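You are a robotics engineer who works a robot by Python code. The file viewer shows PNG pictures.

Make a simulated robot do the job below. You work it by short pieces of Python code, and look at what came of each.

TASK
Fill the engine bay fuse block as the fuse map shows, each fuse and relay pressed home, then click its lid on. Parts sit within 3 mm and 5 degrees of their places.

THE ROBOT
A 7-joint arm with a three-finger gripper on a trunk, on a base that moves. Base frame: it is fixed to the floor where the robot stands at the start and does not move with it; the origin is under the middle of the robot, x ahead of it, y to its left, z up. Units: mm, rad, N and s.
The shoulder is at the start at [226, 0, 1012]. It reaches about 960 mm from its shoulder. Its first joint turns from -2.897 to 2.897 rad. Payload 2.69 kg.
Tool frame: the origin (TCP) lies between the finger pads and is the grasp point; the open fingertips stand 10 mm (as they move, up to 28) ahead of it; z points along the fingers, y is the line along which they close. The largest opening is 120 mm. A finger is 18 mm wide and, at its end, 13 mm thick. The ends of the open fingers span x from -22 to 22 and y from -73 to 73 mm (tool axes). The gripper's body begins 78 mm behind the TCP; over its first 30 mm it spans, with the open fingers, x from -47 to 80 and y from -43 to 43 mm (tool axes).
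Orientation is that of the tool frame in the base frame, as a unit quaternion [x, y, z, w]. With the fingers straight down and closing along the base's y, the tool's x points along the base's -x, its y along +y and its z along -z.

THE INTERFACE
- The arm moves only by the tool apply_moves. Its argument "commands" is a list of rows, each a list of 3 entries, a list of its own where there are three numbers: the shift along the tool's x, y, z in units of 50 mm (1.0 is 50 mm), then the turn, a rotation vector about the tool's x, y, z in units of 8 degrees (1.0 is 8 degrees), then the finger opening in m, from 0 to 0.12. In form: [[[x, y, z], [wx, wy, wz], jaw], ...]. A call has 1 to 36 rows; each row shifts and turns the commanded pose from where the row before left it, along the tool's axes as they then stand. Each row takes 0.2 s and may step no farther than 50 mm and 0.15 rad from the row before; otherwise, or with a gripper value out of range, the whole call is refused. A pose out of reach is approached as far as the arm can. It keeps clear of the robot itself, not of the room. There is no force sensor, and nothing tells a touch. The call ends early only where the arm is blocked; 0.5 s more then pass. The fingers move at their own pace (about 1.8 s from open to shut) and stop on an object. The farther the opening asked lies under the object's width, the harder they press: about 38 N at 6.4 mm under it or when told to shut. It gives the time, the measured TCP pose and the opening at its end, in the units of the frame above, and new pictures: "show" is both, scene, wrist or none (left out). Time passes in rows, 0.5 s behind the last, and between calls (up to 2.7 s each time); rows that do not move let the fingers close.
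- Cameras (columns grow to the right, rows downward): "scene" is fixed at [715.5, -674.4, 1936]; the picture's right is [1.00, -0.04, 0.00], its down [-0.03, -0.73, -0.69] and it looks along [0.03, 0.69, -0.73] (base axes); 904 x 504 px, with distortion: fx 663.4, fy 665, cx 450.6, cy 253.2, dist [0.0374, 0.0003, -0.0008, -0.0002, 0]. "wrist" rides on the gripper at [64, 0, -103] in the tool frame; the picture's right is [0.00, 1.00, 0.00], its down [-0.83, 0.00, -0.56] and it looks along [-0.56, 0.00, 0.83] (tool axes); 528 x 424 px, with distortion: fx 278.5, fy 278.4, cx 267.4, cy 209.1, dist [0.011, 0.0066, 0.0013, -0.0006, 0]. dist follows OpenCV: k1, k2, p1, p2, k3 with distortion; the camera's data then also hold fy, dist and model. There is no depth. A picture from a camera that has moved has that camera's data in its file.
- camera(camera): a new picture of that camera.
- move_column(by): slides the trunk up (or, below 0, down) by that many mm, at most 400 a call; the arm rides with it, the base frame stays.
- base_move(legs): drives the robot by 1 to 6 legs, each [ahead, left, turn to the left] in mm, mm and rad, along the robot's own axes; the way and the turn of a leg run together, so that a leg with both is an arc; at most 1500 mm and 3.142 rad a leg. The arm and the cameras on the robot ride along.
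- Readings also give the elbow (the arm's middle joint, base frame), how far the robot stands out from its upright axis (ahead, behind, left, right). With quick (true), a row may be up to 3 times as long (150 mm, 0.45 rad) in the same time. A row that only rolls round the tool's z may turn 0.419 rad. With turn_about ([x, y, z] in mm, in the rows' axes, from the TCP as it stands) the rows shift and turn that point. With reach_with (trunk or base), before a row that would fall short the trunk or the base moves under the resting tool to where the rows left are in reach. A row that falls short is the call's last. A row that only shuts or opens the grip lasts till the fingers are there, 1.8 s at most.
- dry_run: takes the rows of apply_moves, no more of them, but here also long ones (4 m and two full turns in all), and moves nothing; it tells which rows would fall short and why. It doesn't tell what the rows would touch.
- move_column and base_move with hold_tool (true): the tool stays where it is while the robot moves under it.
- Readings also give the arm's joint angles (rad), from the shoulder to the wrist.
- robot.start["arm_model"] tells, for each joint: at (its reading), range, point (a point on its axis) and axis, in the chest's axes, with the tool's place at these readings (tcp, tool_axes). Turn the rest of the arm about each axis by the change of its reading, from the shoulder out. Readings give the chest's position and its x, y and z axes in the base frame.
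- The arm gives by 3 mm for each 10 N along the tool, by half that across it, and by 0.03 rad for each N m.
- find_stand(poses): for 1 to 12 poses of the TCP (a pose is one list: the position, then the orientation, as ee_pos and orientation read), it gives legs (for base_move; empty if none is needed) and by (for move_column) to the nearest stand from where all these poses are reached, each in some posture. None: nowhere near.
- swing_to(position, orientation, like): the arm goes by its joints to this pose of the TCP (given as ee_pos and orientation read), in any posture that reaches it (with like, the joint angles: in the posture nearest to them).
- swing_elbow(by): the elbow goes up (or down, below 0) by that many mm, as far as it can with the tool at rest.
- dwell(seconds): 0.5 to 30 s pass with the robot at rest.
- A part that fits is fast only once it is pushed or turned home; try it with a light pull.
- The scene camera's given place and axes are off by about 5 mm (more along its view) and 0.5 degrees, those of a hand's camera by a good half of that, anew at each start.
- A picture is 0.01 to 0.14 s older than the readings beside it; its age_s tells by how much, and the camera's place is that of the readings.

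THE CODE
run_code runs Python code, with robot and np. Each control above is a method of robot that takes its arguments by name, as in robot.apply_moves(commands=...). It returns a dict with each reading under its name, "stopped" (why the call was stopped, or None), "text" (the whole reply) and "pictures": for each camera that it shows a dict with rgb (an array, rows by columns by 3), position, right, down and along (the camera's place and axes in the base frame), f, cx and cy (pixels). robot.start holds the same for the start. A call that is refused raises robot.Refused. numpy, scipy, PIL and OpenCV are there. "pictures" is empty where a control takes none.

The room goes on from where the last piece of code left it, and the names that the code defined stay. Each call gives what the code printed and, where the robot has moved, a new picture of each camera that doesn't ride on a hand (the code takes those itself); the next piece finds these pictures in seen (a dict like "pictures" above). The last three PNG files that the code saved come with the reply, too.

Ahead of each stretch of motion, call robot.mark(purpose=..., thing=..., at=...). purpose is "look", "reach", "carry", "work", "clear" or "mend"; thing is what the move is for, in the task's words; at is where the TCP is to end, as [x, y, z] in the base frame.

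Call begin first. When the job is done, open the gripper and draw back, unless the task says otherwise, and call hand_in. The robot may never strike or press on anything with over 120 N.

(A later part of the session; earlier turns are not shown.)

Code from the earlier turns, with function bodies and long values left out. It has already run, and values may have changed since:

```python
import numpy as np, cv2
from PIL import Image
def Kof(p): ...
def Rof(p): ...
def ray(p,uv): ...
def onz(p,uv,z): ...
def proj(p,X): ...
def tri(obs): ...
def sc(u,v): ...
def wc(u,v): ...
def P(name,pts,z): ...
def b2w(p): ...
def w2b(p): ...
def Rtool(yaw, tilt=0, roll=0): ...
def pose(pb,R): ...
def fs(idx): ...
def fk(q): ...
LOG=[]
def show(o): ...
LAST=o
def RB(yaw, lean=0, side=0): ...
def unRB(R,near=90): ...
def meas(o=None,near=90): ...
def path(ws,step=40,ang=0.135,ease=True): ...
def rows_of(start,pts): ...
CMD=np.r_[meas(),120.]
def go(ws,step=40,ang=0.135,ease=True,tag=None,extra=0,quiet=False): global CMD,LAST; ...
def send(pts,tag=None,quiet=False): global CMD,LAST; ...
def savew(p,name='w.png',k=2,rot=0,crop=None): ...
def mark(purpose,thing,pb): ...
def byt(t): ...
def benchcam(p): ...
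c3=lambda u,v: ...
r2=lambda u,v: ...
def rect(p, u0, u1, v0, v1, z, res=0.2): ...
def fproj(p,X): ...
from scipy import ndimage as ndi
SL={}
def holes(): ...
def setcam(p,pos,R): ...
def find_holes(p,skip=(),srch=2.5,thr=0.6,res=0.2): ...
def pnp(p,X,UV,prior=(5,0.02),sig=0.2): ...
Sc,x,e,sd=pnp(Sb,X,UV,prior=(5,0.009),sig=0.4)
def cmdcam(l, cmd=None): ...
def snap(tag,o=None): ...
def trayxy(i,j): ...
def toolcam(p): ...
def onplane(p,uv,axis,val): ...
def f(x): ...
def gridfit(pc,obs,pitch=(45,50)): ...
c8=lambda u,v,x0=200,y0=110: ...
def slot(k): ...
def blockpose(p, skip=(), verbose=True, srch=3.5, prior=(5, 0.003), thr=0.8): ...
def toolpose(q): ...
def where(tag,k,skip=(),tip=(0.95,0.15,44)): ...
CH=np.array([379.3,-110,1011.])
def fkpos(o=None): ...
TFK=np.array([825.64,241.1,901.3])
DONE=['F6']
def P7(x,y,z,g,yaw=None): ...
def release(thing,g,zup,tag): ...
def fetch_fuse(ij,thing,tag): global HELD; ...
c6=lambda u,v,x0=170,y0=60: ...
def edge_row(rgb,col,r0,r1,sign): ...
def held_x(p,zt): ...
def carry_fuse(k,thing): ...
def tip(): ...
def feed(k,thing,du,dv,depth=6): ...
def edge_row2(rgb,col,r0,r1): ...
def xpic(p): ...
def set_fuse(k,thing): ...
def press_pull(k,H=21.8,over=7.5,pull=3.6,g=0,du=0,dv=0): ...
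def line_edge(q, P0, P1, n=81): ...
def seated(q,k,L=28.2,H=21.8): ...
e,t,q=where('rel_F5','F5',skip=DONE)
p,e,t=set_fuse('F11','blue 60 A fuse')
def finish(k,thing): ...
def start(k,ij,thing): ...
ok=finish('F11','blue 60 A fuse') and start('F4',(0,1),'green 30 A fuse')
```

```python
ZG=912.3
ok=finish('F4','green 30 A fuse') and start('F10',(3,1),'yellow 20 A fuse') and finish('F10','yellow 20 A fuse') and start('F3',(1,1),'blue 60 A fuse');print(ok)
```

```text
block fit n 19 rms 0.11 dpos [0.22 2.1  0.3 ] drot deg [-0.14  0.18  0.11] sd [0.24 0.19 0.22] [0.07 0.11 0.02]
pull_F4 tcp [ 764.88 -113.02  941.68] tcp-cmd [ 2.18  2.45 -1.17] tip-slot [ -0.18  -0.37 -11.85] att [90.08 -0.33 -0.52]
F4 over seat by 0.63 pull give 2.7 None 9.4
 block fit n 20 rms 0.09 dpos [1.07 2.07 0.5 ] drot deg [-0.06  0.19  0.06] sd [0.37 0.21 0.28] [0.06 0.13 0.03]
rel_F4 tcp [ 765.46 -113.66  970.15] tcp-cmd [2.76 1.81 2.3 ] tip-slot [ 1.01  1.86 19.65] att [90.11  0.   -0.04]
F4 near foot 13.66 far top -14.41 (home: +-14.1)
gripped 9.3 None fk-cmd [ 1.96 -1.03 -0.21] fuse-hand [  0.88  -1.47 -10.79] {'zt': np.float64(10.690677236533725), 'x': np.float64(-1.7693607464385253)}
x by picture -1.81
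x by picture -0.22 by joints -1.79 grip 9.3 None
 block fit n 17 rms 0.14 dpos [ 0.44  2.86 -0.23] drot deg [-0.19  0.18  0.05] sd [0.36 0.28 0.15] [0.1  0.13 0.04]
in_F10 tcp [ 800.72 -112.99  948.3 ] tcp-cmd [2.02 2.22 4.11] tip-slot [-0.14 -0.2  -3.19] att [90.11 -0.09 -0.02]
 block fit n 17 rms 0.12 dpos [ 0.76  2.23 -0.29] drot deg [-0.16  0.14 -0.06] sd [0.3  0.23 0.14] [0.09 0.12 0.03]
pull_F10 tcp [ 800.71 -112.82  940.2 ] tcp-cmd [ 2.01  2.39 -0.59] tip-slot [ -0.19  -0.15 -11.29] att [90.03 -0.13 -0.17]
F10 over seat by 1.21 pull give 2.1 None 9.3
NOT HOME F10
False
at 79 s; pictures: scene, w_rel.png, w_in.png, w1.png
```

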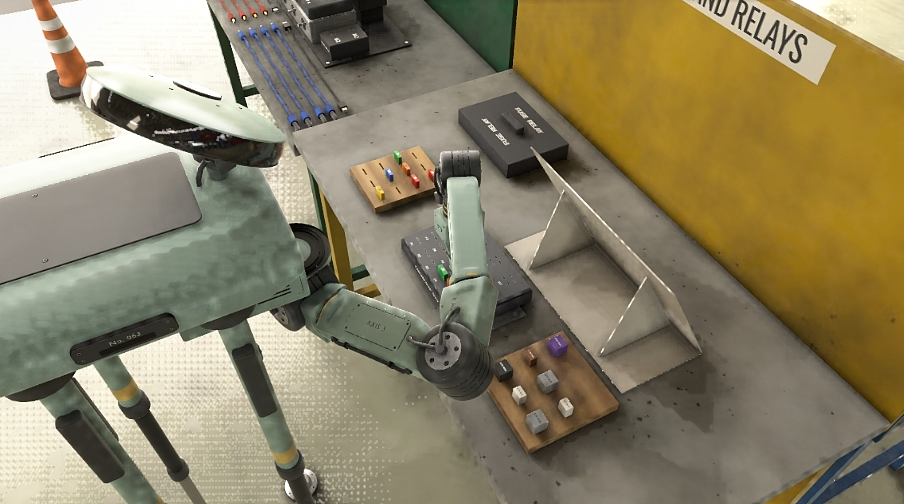

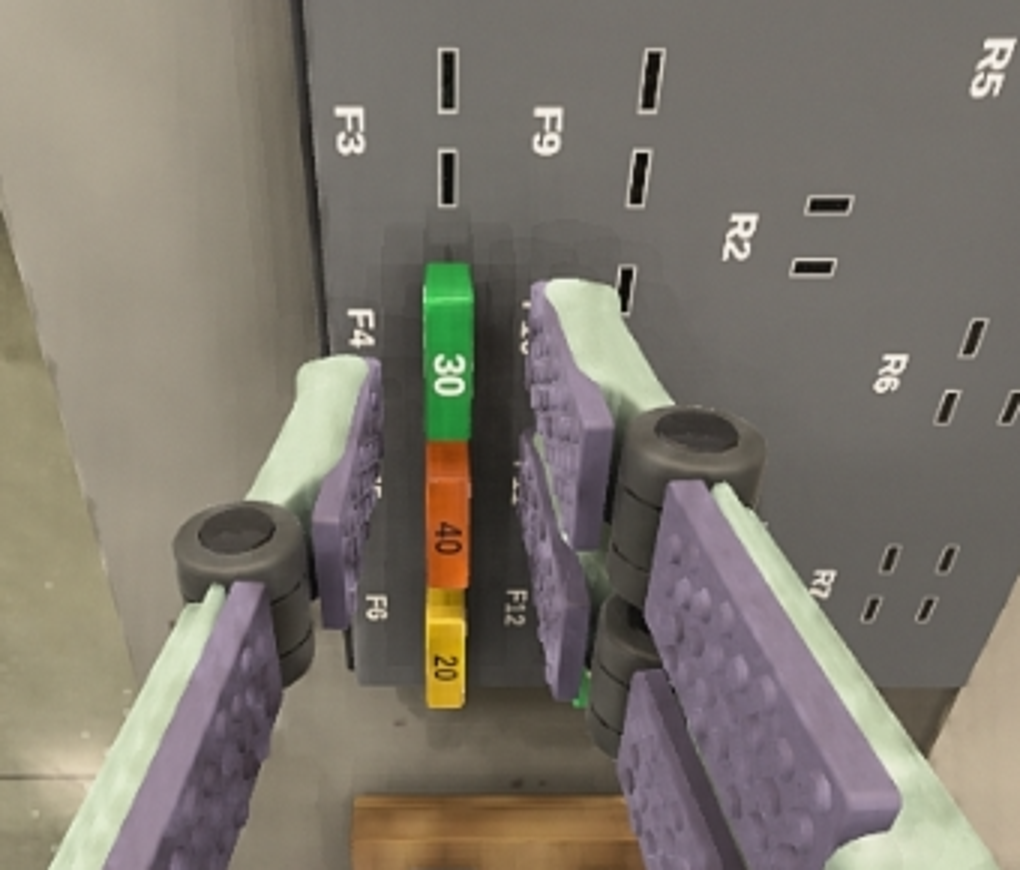

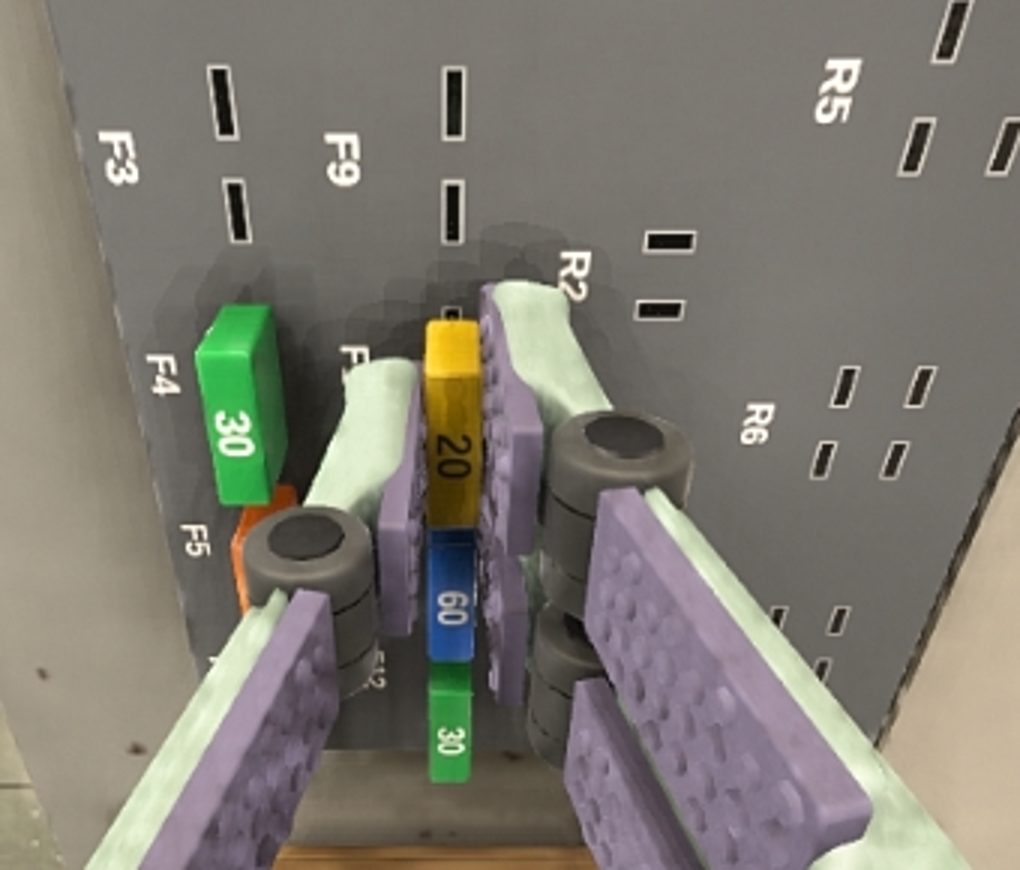

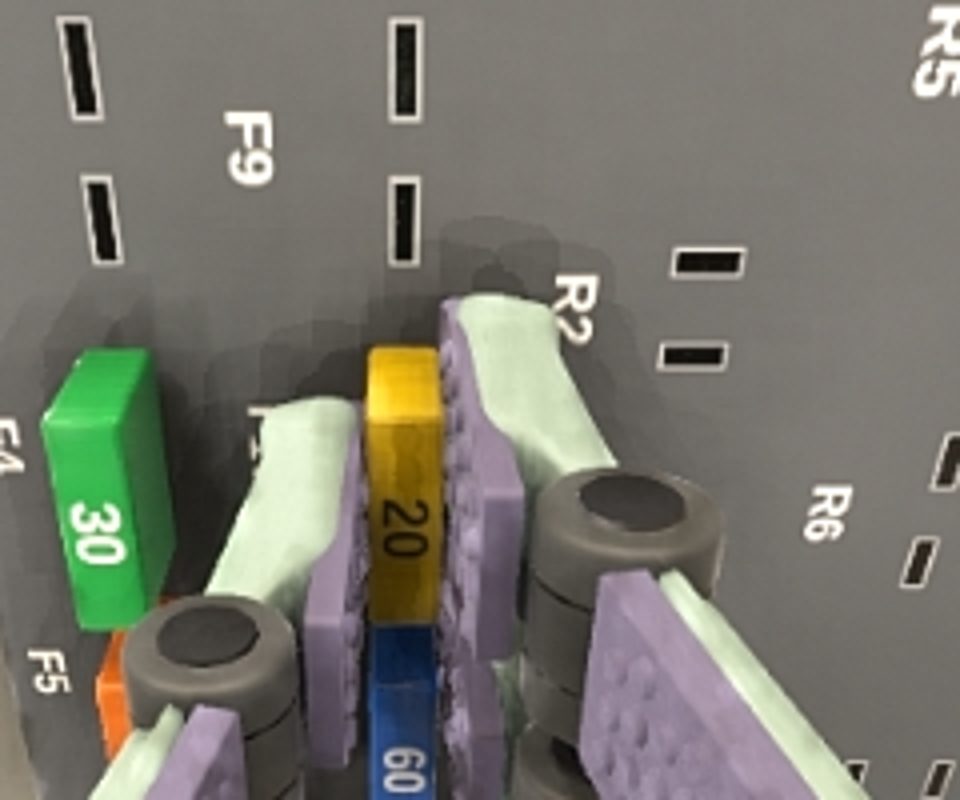

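```python
e,t0,q=where('pull_F10','F10',skip=DONE,tip=tip());seated(q,'F10');seated(q,'F4')
x,y,z=CMD[:3]
p=send([P7(x,y,t0[2]-1.9+3.6,0)],tag='pull2_F10',quiet=True)
e,t,q=where('pull2_F10','F10',skip=DONE,tip=tip());seated(q,'F10');print('rose by %.2f'%(t[2]-t0[2]))
```

```text
block fit n 17 rms 0.12 dpos [ 0.76  2.23 -0.29] drot deg [-0.16  0.14 -0.06] sd [0.3  0.23 0.14] [0.09 0.12 0.03]
pull_F10 tcp [ 800.71 -112.82  940.2 ] tcp-cmd [ 2.01  2.39 -0.59] tip-slot [ -0.19  -0.15 -11.29] att [90.03 -0.13 -0.17]
F10 near foot 14.10 far top -13.66 (home: +-14.1)
F4 near foot 13.97 far top -14.66 (home: +-14.1)
 block fit n 17 rms 0.12 dpos [ 0.72  2.   -0.14] drot deg [-0.11  0.12 -0.06] sd [0.29 0.22 0.13] [0.08 0.11 0.03]
pull2_F10 tcp [ 800.75 -112.8   940.27] tcp-cmd [ 2.05  2.41 -1.63] tip-slot [ -0.19  -0.14 -11.22] att [90.05 -0.18 -0.19]
F10 near foot 14.10 far top -13.66 (home: +-14.1)
rose by 0.07
at 80 s; pictures: scene
```

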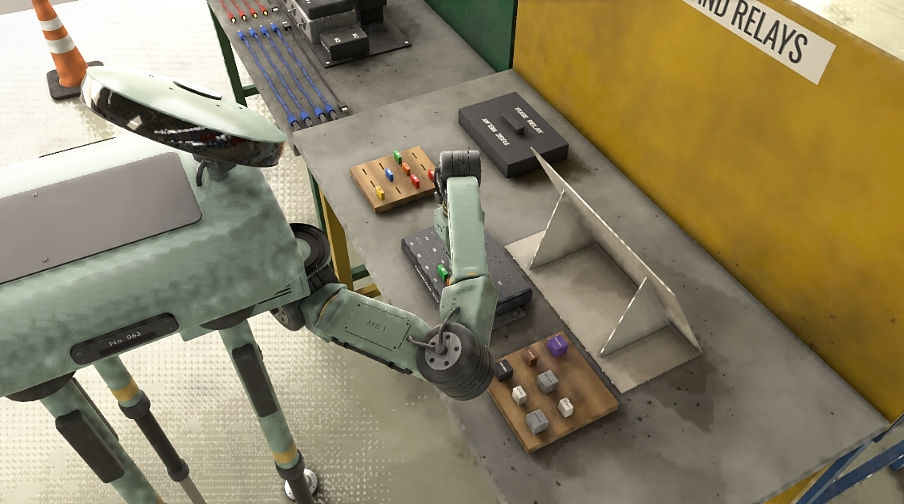

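```python
def finish(k,thing):
    x,y,z=CMD[:3];zs=906.5+HELD['zt']+21.8;zn=zs-1.9
    mark('work',thing,(x,y,zs))
    p=send([P7(x,y,zn+1,0),P7(x,y,zn-4,0),P7(x,y,zn-8,0)],tag='press_'+k,quiet=True)
    e,t0,q=where('press_'+k,k,skip=DONE,tip=tip());seated(q,k)
    if abs(t0[2]-zs)>1.8: savew(p,'w1.png',k=4,crop=(170,60,410,260));print('NOT HOME',k,t0[2]-zs);return False
    zn=t0[2]+0.2-1.9
    p=send([P7(x,y,zn,0),P7(x,y,zn+3.5,0)],tag='pull_'+k,quiet=True)
    e,t,q=where('pull_'+k,k,skip=DONE,tip=tip());print(k,'over seat %.2f, rose by %.2f under pull'%(t0[2]-zs,t[2]-t0[2]))
    if t[2]-t0[2]>0.8: savew(p,'w1.png',k=4,crop=(170,60,410,260));print('CAME LOOSE',k);return False
    return letgo(k,thing)
def letgo(k,thing):
    DONE.append(k)
    p=release(thing,24,CMD[2]+25,'rel_'+k)
    e,t,q=where('rel_'+k,k,skip=DONE);seated(q,k);savew(p,'w_rel.png',k=3,crop=(120,40,460,330))
    return True
TFK[2]-=0.5
ok=letgo('F10','yellow 20 A fuse') and start('F3',(1,1),'blue 60 A fuse') and finish('F3','blue 60 A fuse') and start('F9',(3,2),'red 50 A fuse') and finish('F9','red 50 A fuse');print(ok)
```

```text
block fit n 16 rms 0.08 dpos [0.06 2.1  0.76] drot deg [-0.15  0.12  0.16] sd [0.43 0.41 0.18] [0.14 0.14 0.03]
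rel_F10 tcp [ 800.67 -113.47  969.38] tcp-cmd [1.97 1.75 2.48] tip-slot [ 0.01  1.93 18.88] att [90.13 -0.26 -0.2 ]
F10 near foot 13.97 far top -13.97 (home: +-14.1)
gripped 9.3 None fk-cmd [ 3.76 -2.79  0.58] fuse-hand [ -0.92   0.29 -12.08] {'zt': np.float64(11.979855521127343), 'x': np.float64(-0.01483018357642435)}
x by picture -0.66
x by picture -0.25 by joints -0.34 grip 9.3 None
 block fit n 20 rms 0.10 dpos [-0.89  0.86 -0.19] drot deg [-0.08  0.23  0.02] sd [0.3  0.18 0.25] [0.06 0.12 0.03]
in_F3 tcp [764.92 -76.89 949.71] tcp-cmd [2.22 1.77 4.23] tip-slot [-0.03 -0.7  -3.07] att [90.1  -0.18 -0.09]
 block fit n 18 rms 0.09 dpos [ 0.09  1.74 -0.62] drot deg [-0.1   0.14  0.05] sd [0.25 0.19 0.2 ] [0.07 0.11 0.03]
press_F3 tcp [764.66 -76.46 939.33] tcp-cmd [1.96 2.2  8.95] tip-slot [ -0.04  -0.24 -13.45] att [90.02  0.12 -0.04]
F3 near foot 14.35 far top -13.91 (home: +-14.1)
 block fit n 17 rms 0.07 dpos [-0.37  1.86 -0.29] drot deg [-0.13  0.12  0.  ] sd [0.25 0.19 0.2 ] [0.07 0.11 0.03]
pull_F3 tcp [764.9  -76.42 939.44] tcp-cmd [ 2.2   2.24 -1.68] tip-slot [ -0.09  -0.26 -13.34] att [90.09 -0.23 -0.13]
F3 over seat -0.95, rose by 0.12 under pull
 block fit n 21 rms 0.10 dpos [-0.7   2.5   2.02] drot deg [-0.13  0.04 -0.05] sd [0.29 0.22 0.22] [0.07 0.11 0.03]
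rel_F3 tcp [764.92 -76.42 967.48] tcp-cmd [2.22 2.24 1.35] tip-slot [ 0.27  1.02 16.97] att [90.12 -0.26 -0.14]
F3 near foot 14.23 far top -13.85 (home: +-14.1)
gripped 9.2 None fk-cmd [ 3.01 -3.38 -0.88] fuse-hand [ -0.17   0.88 -10.62] {'zt': np.float64(10.515428518275394), 'x': np.float64(0.5782208098478179)}
x by picture -0.21
x by picture -0.18 by joints 0.19 grip 9.2 None
 block fit n 16 rms 0.08 dpos [0.18 1.77 1.05] drot deg [-0.19  0.04  0.05] sd [0.3  0.22 0.14] [0.08 0.11 0.03]
in_F9 tcp [800.86 -76.42 947.52] tcp-cmd [2.16 2.77 3.51] tip-slot [-0.15  0.24 -3.79] att [90.12 -0.26 -0.16]
 block fit n 15 rms 0.07 dpos [-0.18  1.27 -0.34] drot deg [-0.1   0.06  0.06] sd [0.27 0.2  0.13] [0.08 0.1  0.03]
press_F9 tcp [800.75 -76.46 939.05] tcp-cmd [ 2.05  2.72 10.13] tip-slot [ -0.15   0.26 -12.27] att [90.09 -0.12 -0.08]
F9 near foot 13.97 far top -13.16 (home: +-14.1)
 block fit n 15 rms 0.07 dpos [-1.25  3.47 -0.72] drot deg [-0.16  0.07  0.04] sd [0.27 0.2  0.13] [0.08 0.11 0.03]
pull_F9 tcp [800.95 -76.43 939.13] tcp-cmd [ 2.25  2.76 -1.72] tip-slot [ -0.19   0.25 -12.19] att [90.13 -0.44 -0.14]
F9 over seat 0.23, rose by 0.08 under pull
 block fit n 17 rms 0.13 dpos [0.43 2.06 0.94] drot deg [-0.19 -0.01  0.02] sd [0.37 0.32 0.16] [0.11 0.12 0.03]
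rel_F9 tcp [801.89 -76.44 968.21] tcp-cmd [3.19 2.75 2.36] tip-slot [ 1.42  0.8  17.7 ] att [90.1  -0.03 -0.42]
F9 near foot 14.23 far top -13.85 (home: +-14.1)
True
at 101 s; pictures: scene, w_in.png, w_rel.png
```

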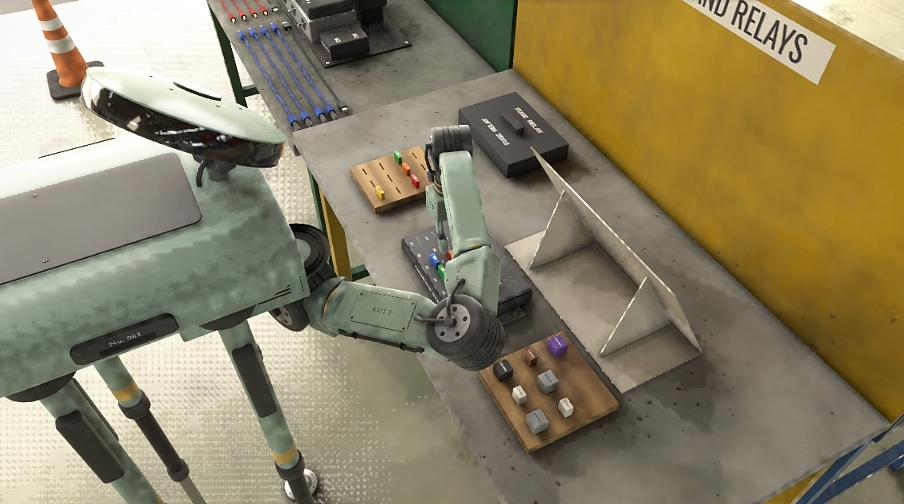

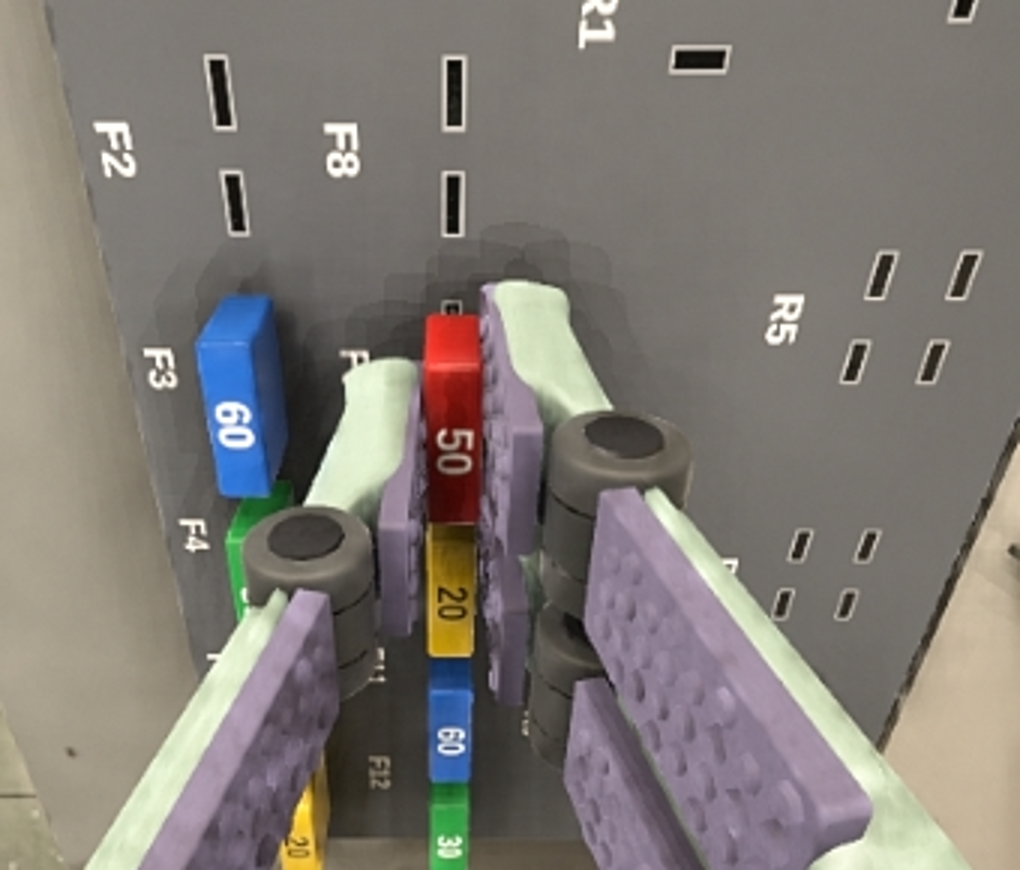

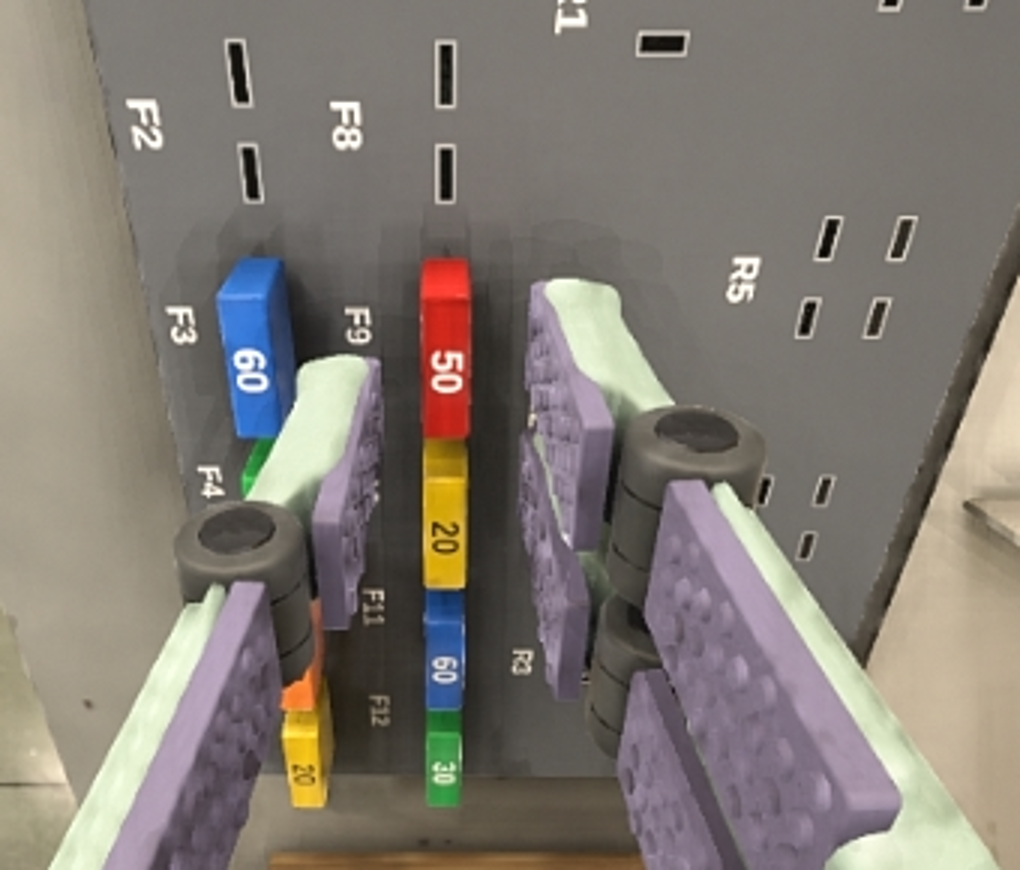

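```python
LABOFF={k:(-17.8 if k[0]=='F' else (-16 if int(k[1])<4 else -22)) for k in SL}
def patch(p,c,na,nb,res=0.2):
    gray=cv2.cvtColor(p['rgb'],cv2.COLOR_RGB2GRAY).astype(np.float32)
    A,Bb=np.meshgrid(np.arange(-na,na+1)*res,np.arange(-nb,nb+1)*res,indexing='ij')
    w=fproj(p,c+np.c_[A.ravel(),Bb.ravel(),0*A.ravel()]).astype(np.float32)
    if w[:,0].min()<1 or w[:,0].max()>526 or w[:,1].min()<1 or w[:,1].max()>362: return None
    return cv2.remap(gray,w[:,0].reshape(A.shape),w[:,1].reshape(A.shape),cv2.INTER_CUBIC)
NA,NB=22,42
cams=[]
for l in LOG:
    if l['tag'].split('_')[0] in('rel','in','hov','block1') and l['tag']!='hov_f1':
        k=l['tag'].split('_')[-1];sk=tuple(DONE[:DONE.index(k)+1]) if k in DONE else ()
        cams.append(blockpose(benchcam(l['p']),skip=sk,srch=4.5,verbose=False)[0])
LABT={}
for k in SL:
    c=slot(k)+(LABOFF[k],0,0);ref=patch(cams[0],c,NA,NB);best=(0,ref)
    for q in cams[1:]:
        I=patch(q,c,NA,NB)
        if I is None: continue
        n=cv2.matchTemplate(ndi.gaussian_filter(I,2),ndi.gaussian_filter(ref,1),cv2.TM_CCOEFF_NORMED)[0,0]
        sc_=np.linalg.norm(fproj(q,[c+(0,1,0)])-fproj(q,[c]))
        if n>0.9 and sc_>best[0]: best=(sc_,I)
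    LABT[k]=best[1]
Image.fromarray(np.clip(np.vstack([np.hstack([LABT[k][::-1,::-1] for k in row]) for row in(['F%d'%i for i in range(1,7)],['F%d'%i for i in range(7,13)],['R%d'%i for i in range(1,7)])]),0,255).astype(np.uint8)).resize((1020,270)).save('lab.png')
_fh=find_holes
def find_labels(p,srch,thr,res=0.2):
    out=[];ns=int(srch/res)
    for k,T in LABT.items():
        c=slot(k)+(LABOFF[k],0,0)
        if (c-p['position'])@p['along']<30: continue
        I=patch(p,c,NA+ns,NB+ns)
        if I is None: continue
        M=cv2.matchTemplate(ndi.gaussian_filter(I,1.0),ndi.gaussian_filter(T,1.5),cv2.TM_CCOEFF_NORMED);i,l=np.unravel_index(M.argmax(),M.shape)
        if M[i,l]<max(thr,0.85) or i in(0,2*ns) or l in(0,2*ns): continue
        sub=lambda m,z,n:0.5*(m-n)/(m-2*z+n)
        da=(i-ns+sub(M[i-1,l],M[i,l],M[i+1,l]))*res;db=(l-ns+sub(M[i,l-1],M[i,l],M[i,l+1]))*res
        out.append((-1,c,fproj(p,c+(da,db,0))[0],M[i,l],da,db))
    return out
def find_holes(p,skip=(),srch=2.5,thr=0.6,res=0.2): return _fh(p,skip,srch,thr,res)+find_labels(p,srch,thr)
where('rel_F9','F9',skip=DONE);where('pull_F9','F9',skip=DONE);
```

```text
block fit n 26 rms 0.13 dpos [0.42 1.91 0.91] drot deg [-0.16 -0.02  0.06] sd [0.23 0.18 0.12] [0.06 0.07 0.02]
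rel_F9 tcp [801.94 -76.52 968.14] tcp-cmd [3.24 2.66 2.29] tip-slot [ 1.47  0.73 17.64] att [90.14 -0.03 -0.38]
 block fit n 23 rms 0.08 dpos [-1.15  3.52 -0.71] drot deg [-0.18  0.11  0.04] sd [0.16 0.13 0.09] [0.05 0.06 0.02]
pull_F9 tcp [800.99 -76.42 939.17] tcp-cmd [ 2.29  2.77 -1.68] tip-slot [  0.18   1.   -11.34] att [90.13 -0.47 -0.17]
at 101 s; pictures: lab.png
```

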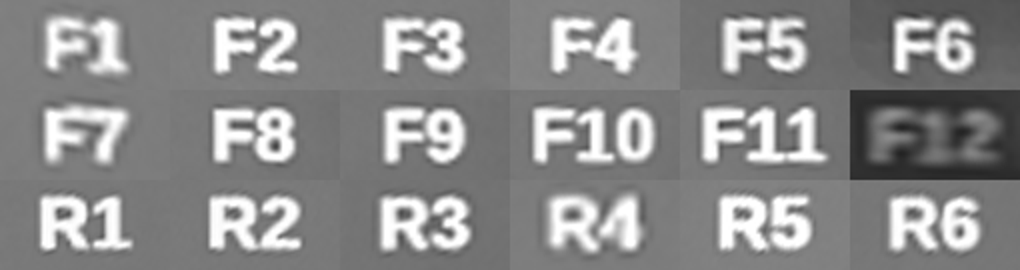

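```python
ok=start('F2',(0,2),'yellow 20 A fuse') and finish('F2','yellow 20 A fuse') and start('F8',(2,1),'orange 40 A fuse') and finish('F8','orange 40 A fuse');print(ok)
```

```text
gripped 9.1 None fk-cmd [ 3.2  -2.39  0.16] fuse-hand [ -0.36  -0.11 -11.66] {'zt': np.float64(11.560495744155242), 'x': np.float64(-0.4148468690760467)}
x by picture -0.12
x by picture -0.14 by joints -0.27 grip 9.1 None
 block fit n 28 rms 0.07 dpos [ 0.09  0.76 -0.11] drot deg [-0.14  0.09  0.08] sd [0.14 0.11 0.15] [0.04 0.05 0.02]
in_F2 tcp [765.16 -38.34 948.24] tcp-cmd [2.46 2.4  3.17] tip-slot [ 0.09 -0.11 -4.12] att [90.02 -0.34 -0.13]
 block fit n 28 rms 0.08 dpos [ 0.15  1.3  -0.41] drot deg [-0.2   0.13  0.1 ] sd [0.12 0.1  0.14] [0.04 0.05 0.02]
press_F2 tcp [764.71 -38.37 939.  ] tcp-cmd [2.01 2.37 9.04] tip-slot [  0.03  -0.04 -13.36] att [90.02  0.14 -0.01]
F2 near foot 14.16 far top -13.73 (home: +-14.1)
 block fit n 28 rms 0.08 dpos [ 0.25  1.43 -0.49] drot deg [-0.27  0.12  0.14] sd [0.12 0.1  0.13] [0.04 0.05 0.02]
pull_F2 tcp [764.87 -38.22 939.07] tcp-cmd [ 2.17  2.51 -1.73] tip-slot [ -0.02  -0.07 -13.29] att [90.02 -0.11 -0.23]
F2 over seat -0.86, rose by 0.07 under pull
 block fit n 29 rms 0.07 dpos [-0.76  1.7   0.58] drot deg [-0.11  0.13  0.11] sd [0.18 0.15 0.17] [0.05 0.06 0.02]
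rel_F2 tcp [764.3  -38.64 967.31] tcp-cmd [1.6  2.1  1.51] tip-slot [-0.19  0.83 16.81] att [90.06 -0.04 -0.11]
F2 near foot 14.10 far top -13.91 (home: +-14.1)
gripped 9.4 None fk-cmd [ 3.4  -0.97 -2.25] fuse-hand [-0.56 -1.53 -9.25] {'zt': np.float64(9.150618674385237), 'x': np.float64(-1.8317398513985552)}
x by picture -2.19
x by picture -1.24 by joints -2.01 grip 9.4 None
 block fit n 23 rms 0.06 dpos [-0.36  2.36  0.32] drot deg [-0.11  0.15  0.04] sd [0.21 0.12 0.11] [0.05 0.07 0.02]
in_F8 tcp [800.87 -37.06 945.85] tcp-cmd [2.17 1.93 3.2 ] tip-slot [ 0.11 -0.48 -4.1 ] att [90.04  0.05 -0.02]
 block fit n 25 rms 0.09 dpos [-0.22  1.94  0.  ] drot deg [-0.16  0.22  0.1 ] sd [0.19 0.1  0.1 ] [0.04 0.07 0.02]
press_F8 tcp [800.82 -36.96 937.62] tcp-cmd [ 2.12  2.03 10.07] tip-slot [  0.06  -0.44 -12.33] att [90.09  0.05 -0.1 ]
F8 near foot 13.98 far top -13.73 (home: +-14.1)
 block fit n 25 rms 0.10 dpos [-0.85  2.14 -0.33] drot deg [-0.09  0.   -0.02] sd [0.18 0.1  0.1 ] [0.04 0.06 0.02]
pull_F8 tcp [800.86 -36.9  937.67] tcp-cmd [ 2.16  2.09 -1.74] tip-slot [  0.01  -0.45 -12.27] att [90.08 -0.07 -0.19]
F8 over seat 0.17, rose by 0.06 under pull
 block fit n 26 rms 0.10 dpos [-0.45  2.21  0.88] drot deg [-0.09  0.13  0.09] sd [0.25 0.13 0.13] [0.05 0.08 0.02]
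rel_F8 tcp [802.29 -37.42 965.68] tcp-cmd [3.59 1.56 1.26] tip-slot [ 1.63  2.06 15.18] att [90.06 -0.27 -0.09]
F8 near foot 14.10 far top -13.79 (home: +-14.1)
True
at 119 s; pictures: scene, w_in.png, w_rel.png
```

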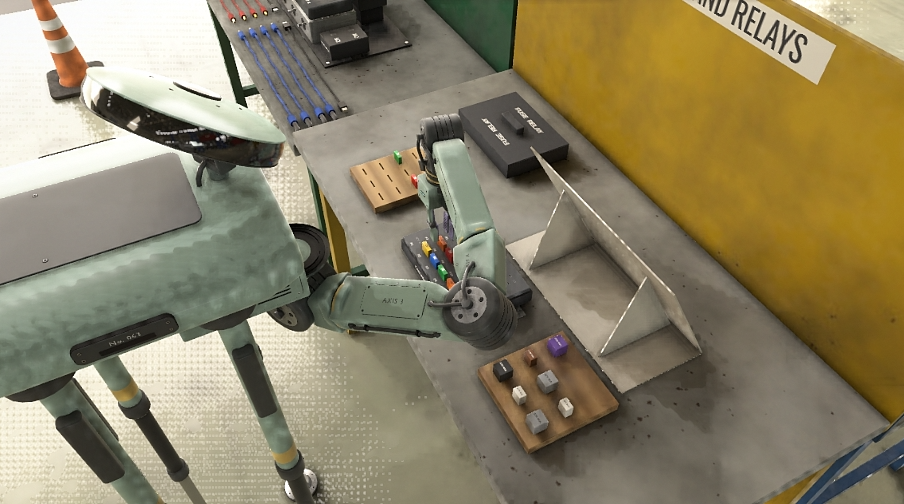

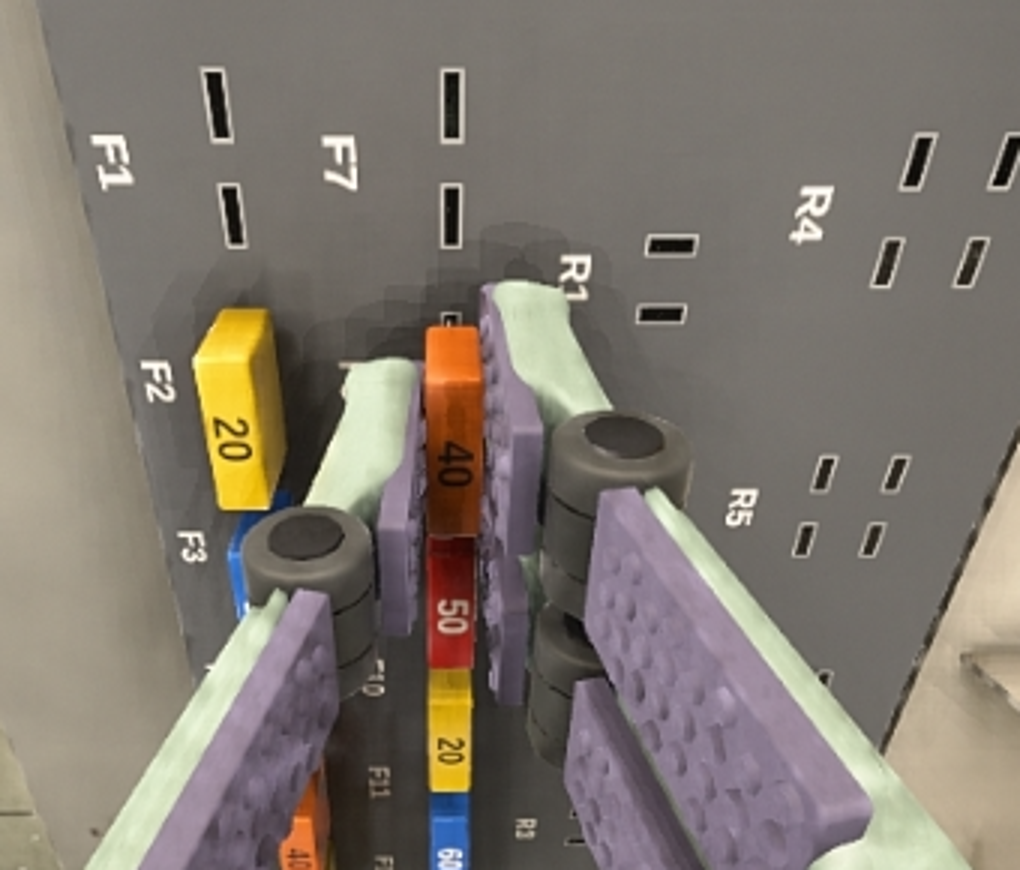

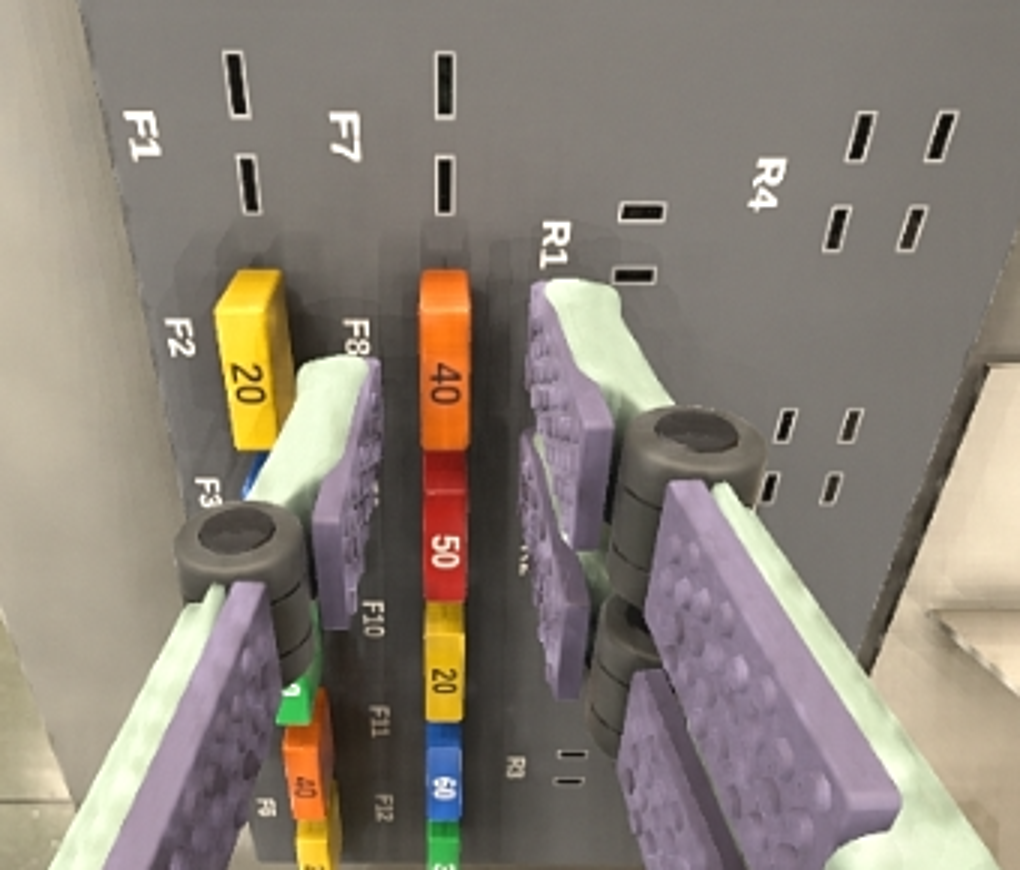

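```python
ok=start('F1',(2,2),'red 50 A fuse') and finish('F1','red 50 A fuse') and start('F7',(2,0),'green 30 A fuse') and finish('F7','green 30 A fuse');print(ok)
savew(LOG[-1]['p'],'w_rel.png',k=3)
```

```text
gripped 9.1 None fk-cmd [ 1.91 -1.61  0.28] fuse-hand [  0.93  -0.89 -11.78] {'zt': np.float64(11.676776187275914), 'x': np.float64(-1.193615528962556)}
x by picture -2.24
x by picture -1.25 by joints -1.72 grip 9.1 None
 block fit n 21 rms 0.05 dpos [ 0.22  1.23 -0.49] drot deg [-0.2   0.09  0.15] sd [0.2  0.15 0.25] [0.06 0.06 0.04]
in_F1 tcp [764.98   0.99 947.97] tcp-cmd [2.28 2.27 2.79] tip-slot [-0.11 -0.32 -4.5 ] att [90.06 -0.36 -0.24]
 block fit n 19 rms 0.09 dpos [0.41 0.68 1.38] drot deg [-0.05  0.14  0.13] sd [0.2  0.17 0.23] [0.07 0.06 0.04]
press_F1 tcp [764.8    0.93 938.87] tcp-cmd [2.1  2.21 8.79] tip-slot [ -0.18  -0.25 -13.61] att [90.11 -0.22 -0.08]
F1 near foot 14.35 far top -13.35 (home: +-14.1)
 block fit n 19 rms 0.06 dpos [-0.    2.66 -0.11] drot deg [-0.17  0.19  0.04] sd [0.2  0.17 0.24] [0.07 0.06 0.04]
pull_F1 tcp [765.05   1.06 938.83] tcp-cmd [ 2.35  2.34 -1.83] tip-slot [ -0.16  -0.31 -13.63] att [90.12 -0.52 -0.31]
F1 over seat -1.11, rose by -0.03 under pull
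 block fit n 20 rms 0.09 dpos [0.38 2.35 1.5 ] drot deg [-0.18  0.03  0.02] sd [0.27 0.21 0.27] [0.07 0.07 0.04]
rel_F1 tcp [764.85   1.01 967.11] tcp-cmd [2.15 2.3  1.44] tip-slot [ 0.46  2.29 16.6 ] att [90.17  0.08 -0.36]
F1 near foot 14.16 far top -14.35 (home: +-14.1)
gripped 9.1 None fk-cmd [ 3.46 -0.8   1.14] fuse-hand [ -0.62  -1.7  -12.64] {'zt': np.float64(12.542779787750556), 'x': np.float64(-2.0033847801267255)}
x by picture -3.09
x by picture -2.54 by joints -2.55 grip 9.1 None
 block fit n 15 rms 0.08 dpos [-0.78  1.39  0.13] drot deg [-0.11  0.02  0.05] sd [0.3  0.12 0.16] [0.05 0.08 0.04]
in_F7 tcp [800.86   1.95 948.15] tcp-cmd [2.16 2.4  2.11] tip-slot [-0.06 -0.24 -5.17] att [90.11 -0.14 -0.29]
 block fit n 13 rms 0.07 dpos [ 0.11  3.05 -0.13] drot deg [-0.16  0.13  0.07] sd [0.33 0.13 0.16] [0.05 0.09 0.05]
press_F7 tcp [800.9    2.04 939.01] tcp-cmd [2.2  2.49 8.07] tip-slot [ -0.07  -0.16 -14.31] att [90.12 -0.21 -0.31]
F7 near foot 14.29 far top -13.66 (home: +-14.1)
NOT HOME F7 -1.8294544121228
False
at 135 s; pictures: scene, w_in.png, w1.png, w_rel.png
```

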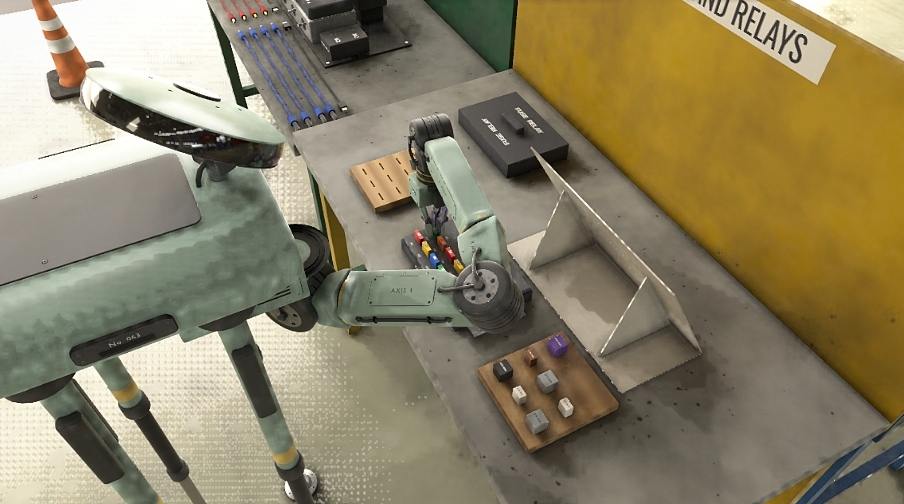

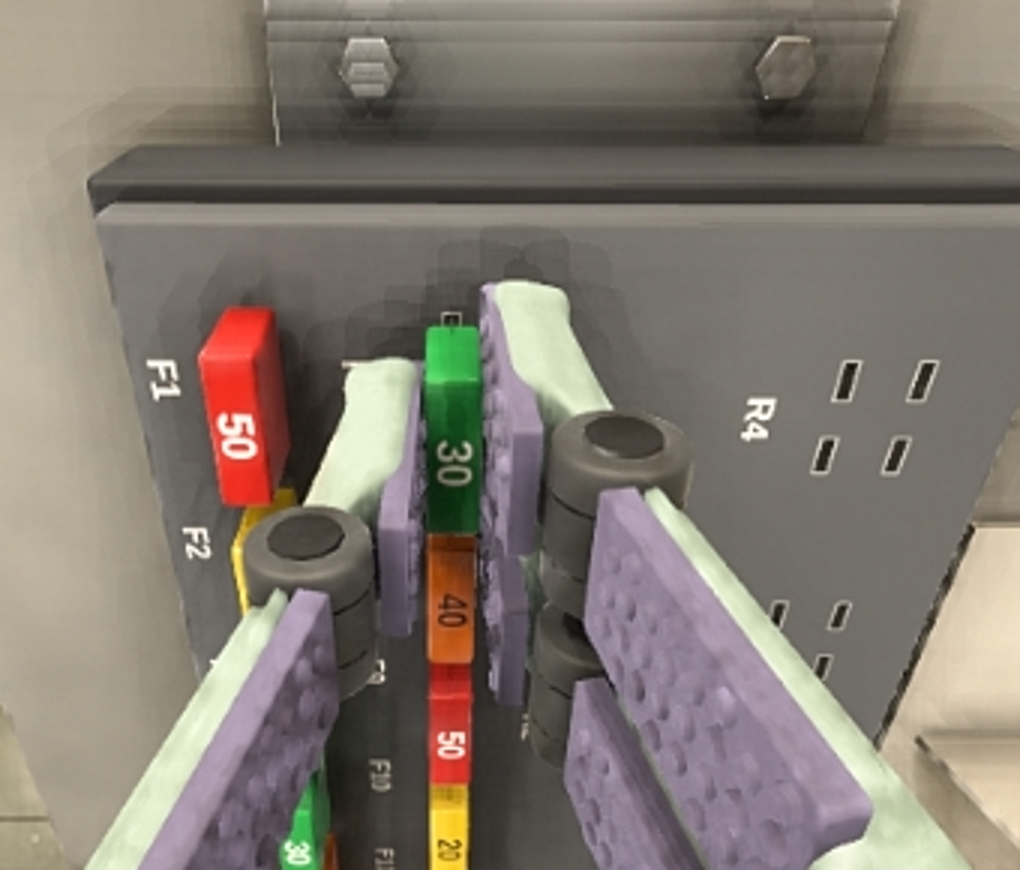

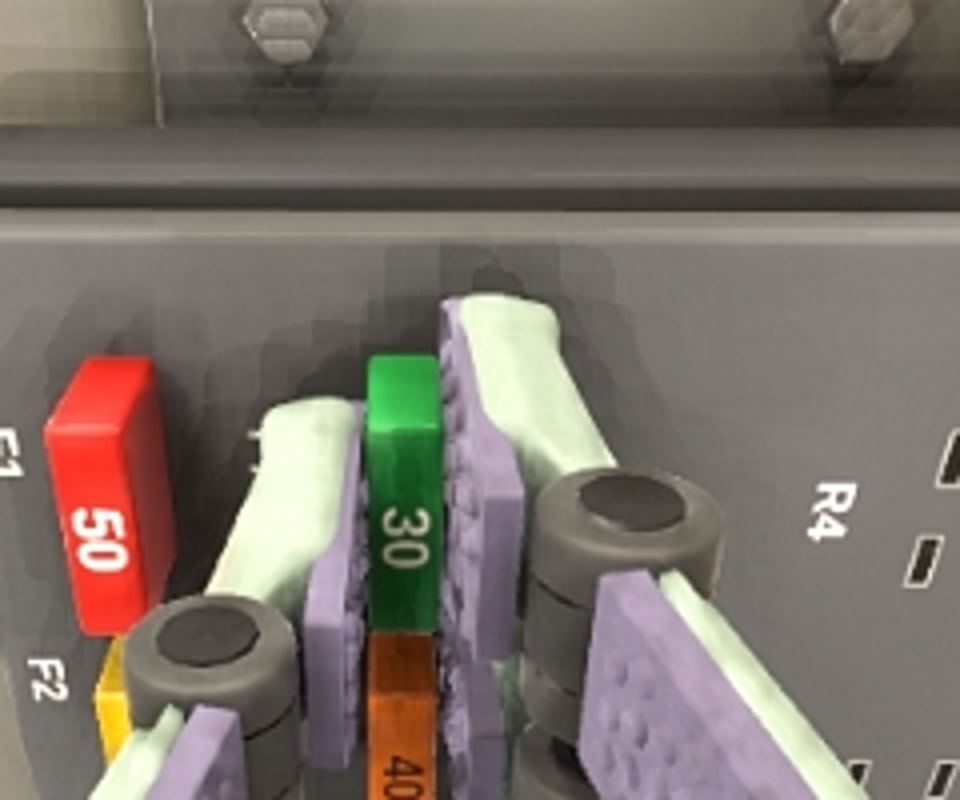

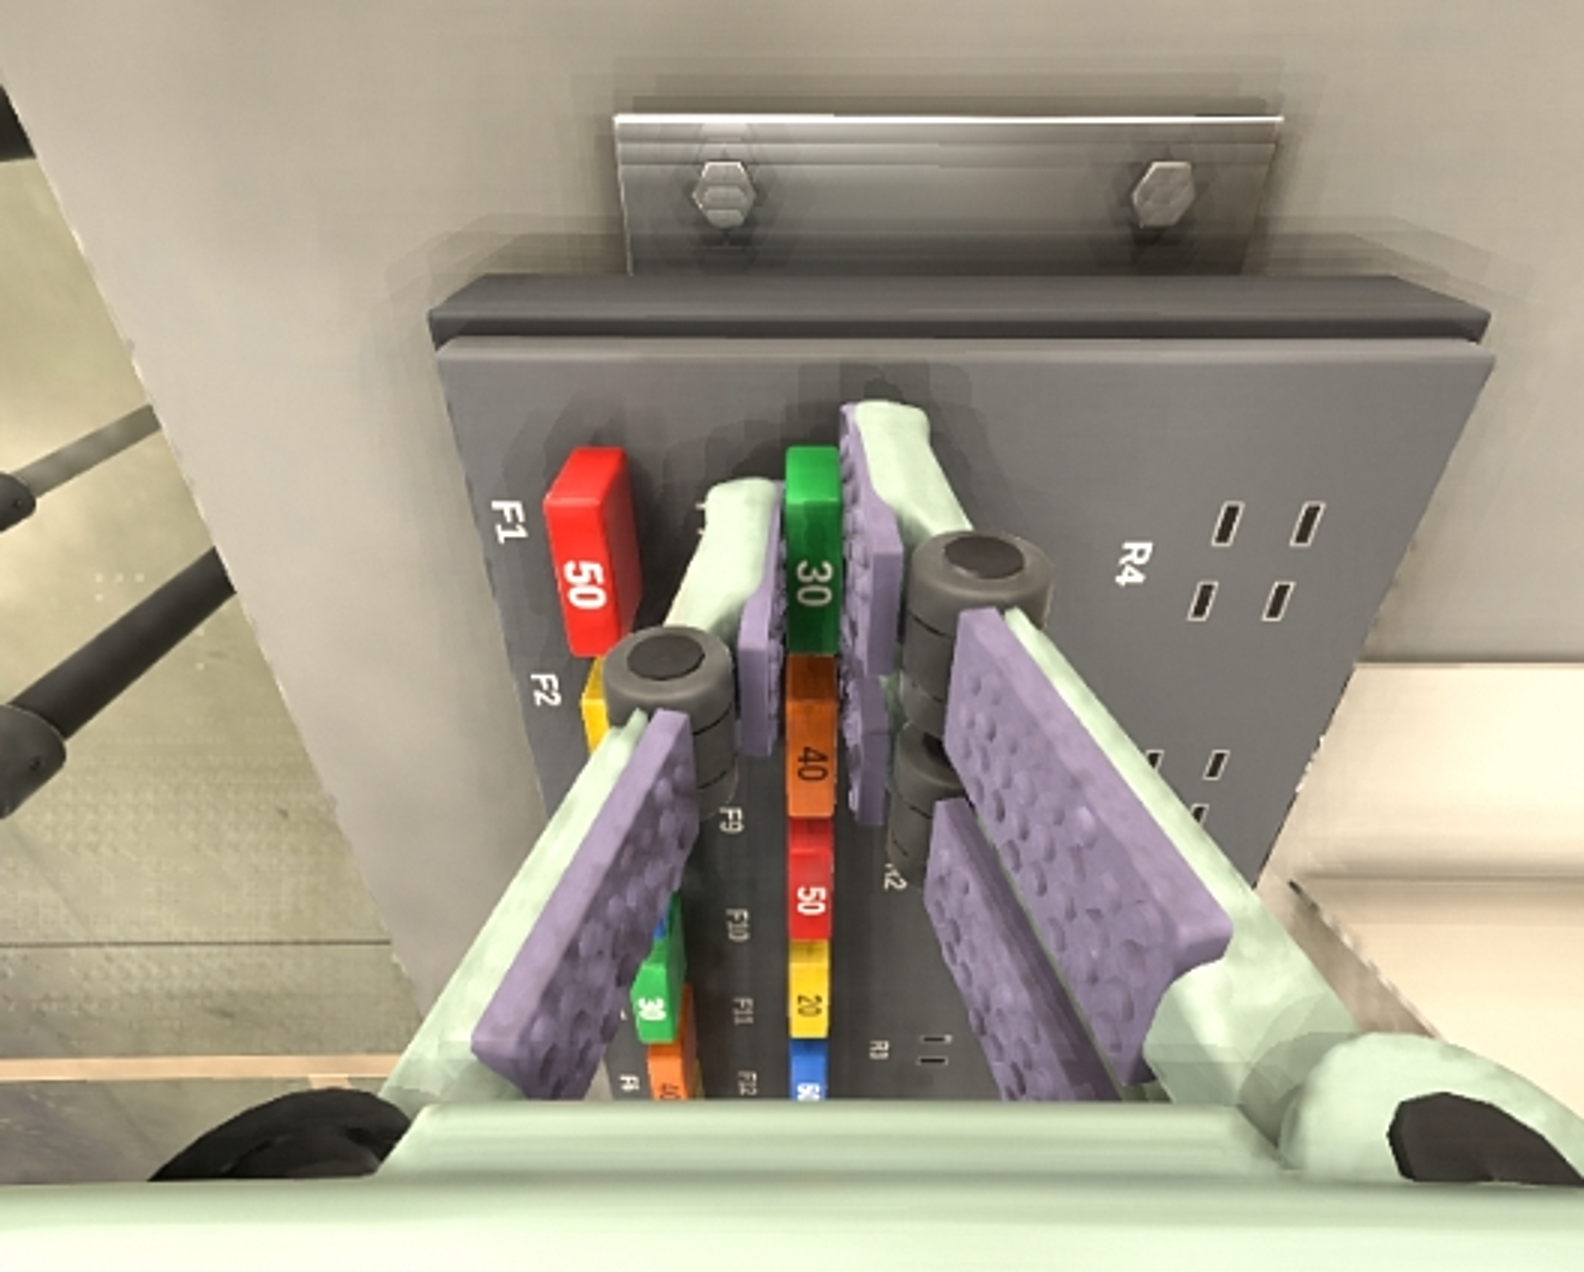

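```python
e,t0,q=where('press_F7','F7',skip=DONE,tip=tip())
x,y,z=CMD[:3];zn=t0[2]+0.2-1.9
p=send([P7(x,y,zn,0),P7(x,y,zn+3.5,0)],tag='pull_F7',quiet=True)
e,t,q=where('pull_F7','F7',skip=DONE,tip=tip());print('rose %.2f'%(t[2]-t0[2]))
if t[2]-t0[2]<0.8: letgo('F7','green 30 A fuse')
pa2=blockpose(benchcam(byt('afterdrive')['p']))[0]
pm2=blockpose(benchcam(byt('map2')['p']),srch=4.5)[0]
pF6=blockpose(benchcam(byt('hov_F6')['p']),skip=('F6',),srch=4.5)[0]
Image.fromarray(np.hstack([rect(c,720,930,-540,-300,908,0.35) for c in(pa2,pm2)])).save('r1.png')
Image.fromarray(np.hstack([rect(c,720,930,-540,-300,908,0.35) for c in(Sc,pF6)])).save('r2.png')
```

```text
block fit n 13 rms 0.07 dpos [ 0.11  3.05 -0.13] drot deg [-0.16  0.13  0.07] sd [0.33 0.13 0.16] [0.05 0.09 0.05]
press_F7 tcp [800.9    2.04 939.01] tcp-cmd [2.2  2.49 8.07] tip-slot [ -0.07  -0.16 -14.31] att [90.12 -0.21 -0.31]
 block fit n 13 rms 0.07 dpos [-0.07  3.04 -0.11] drot deg [-0.16  0.09  0.07] sd [0.33 0.13 0.16] [0.05 0.09 0.05]
pull_F7 tcp [800.92   2.   939.07] tcp-cmd [ 2.22  2.45 -1.74] tip-slot [ -0.1   -0.16 -14.26] att [90.15 -0.28 -0.25]
rose 0.06
 block fit n 18 rms 0.08 dpos [-1.75  3.01 -0.32] drot deg [-0.16  0.01  0.01] sd [0.32 0.14 0.18] [0.05 0.08 0.04]
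rel_F7 tcp [801.77   1.21 967.61] tcp-cmd [3.07 1.66 1.8 ] tip-slot [ 1.13  2.6  17.11] att [90.14 -0.24 -0.21]
F7 near foot 14.47 far top -13.66 (home: +-14.1)
 block fit n 11 rms 0.11 dpos [ 1.23 -0.68  0.3 ] drot deg [-0.05 -0.04  0.02] sd [0.57 0.41 0.54] [0.13 0.15 0.07]
 block fit n 22 rms 0.09 dpos [1.61 3.62 1.03] drot deg [-0.02  0.04  0.12] sd [0.83 1.1  0.96] [0.15 0.13 0.06]
 block fit n 16 rms 0.10 dpos [0.93 1.89 0.19] drot deg [-0.02  0.09 -0.04] sd [0.31 0.35 0.24] [0.12 0.11 0.04]
at 137 s; pictures: scene, w_rel.png, r1.png, r2.png
```

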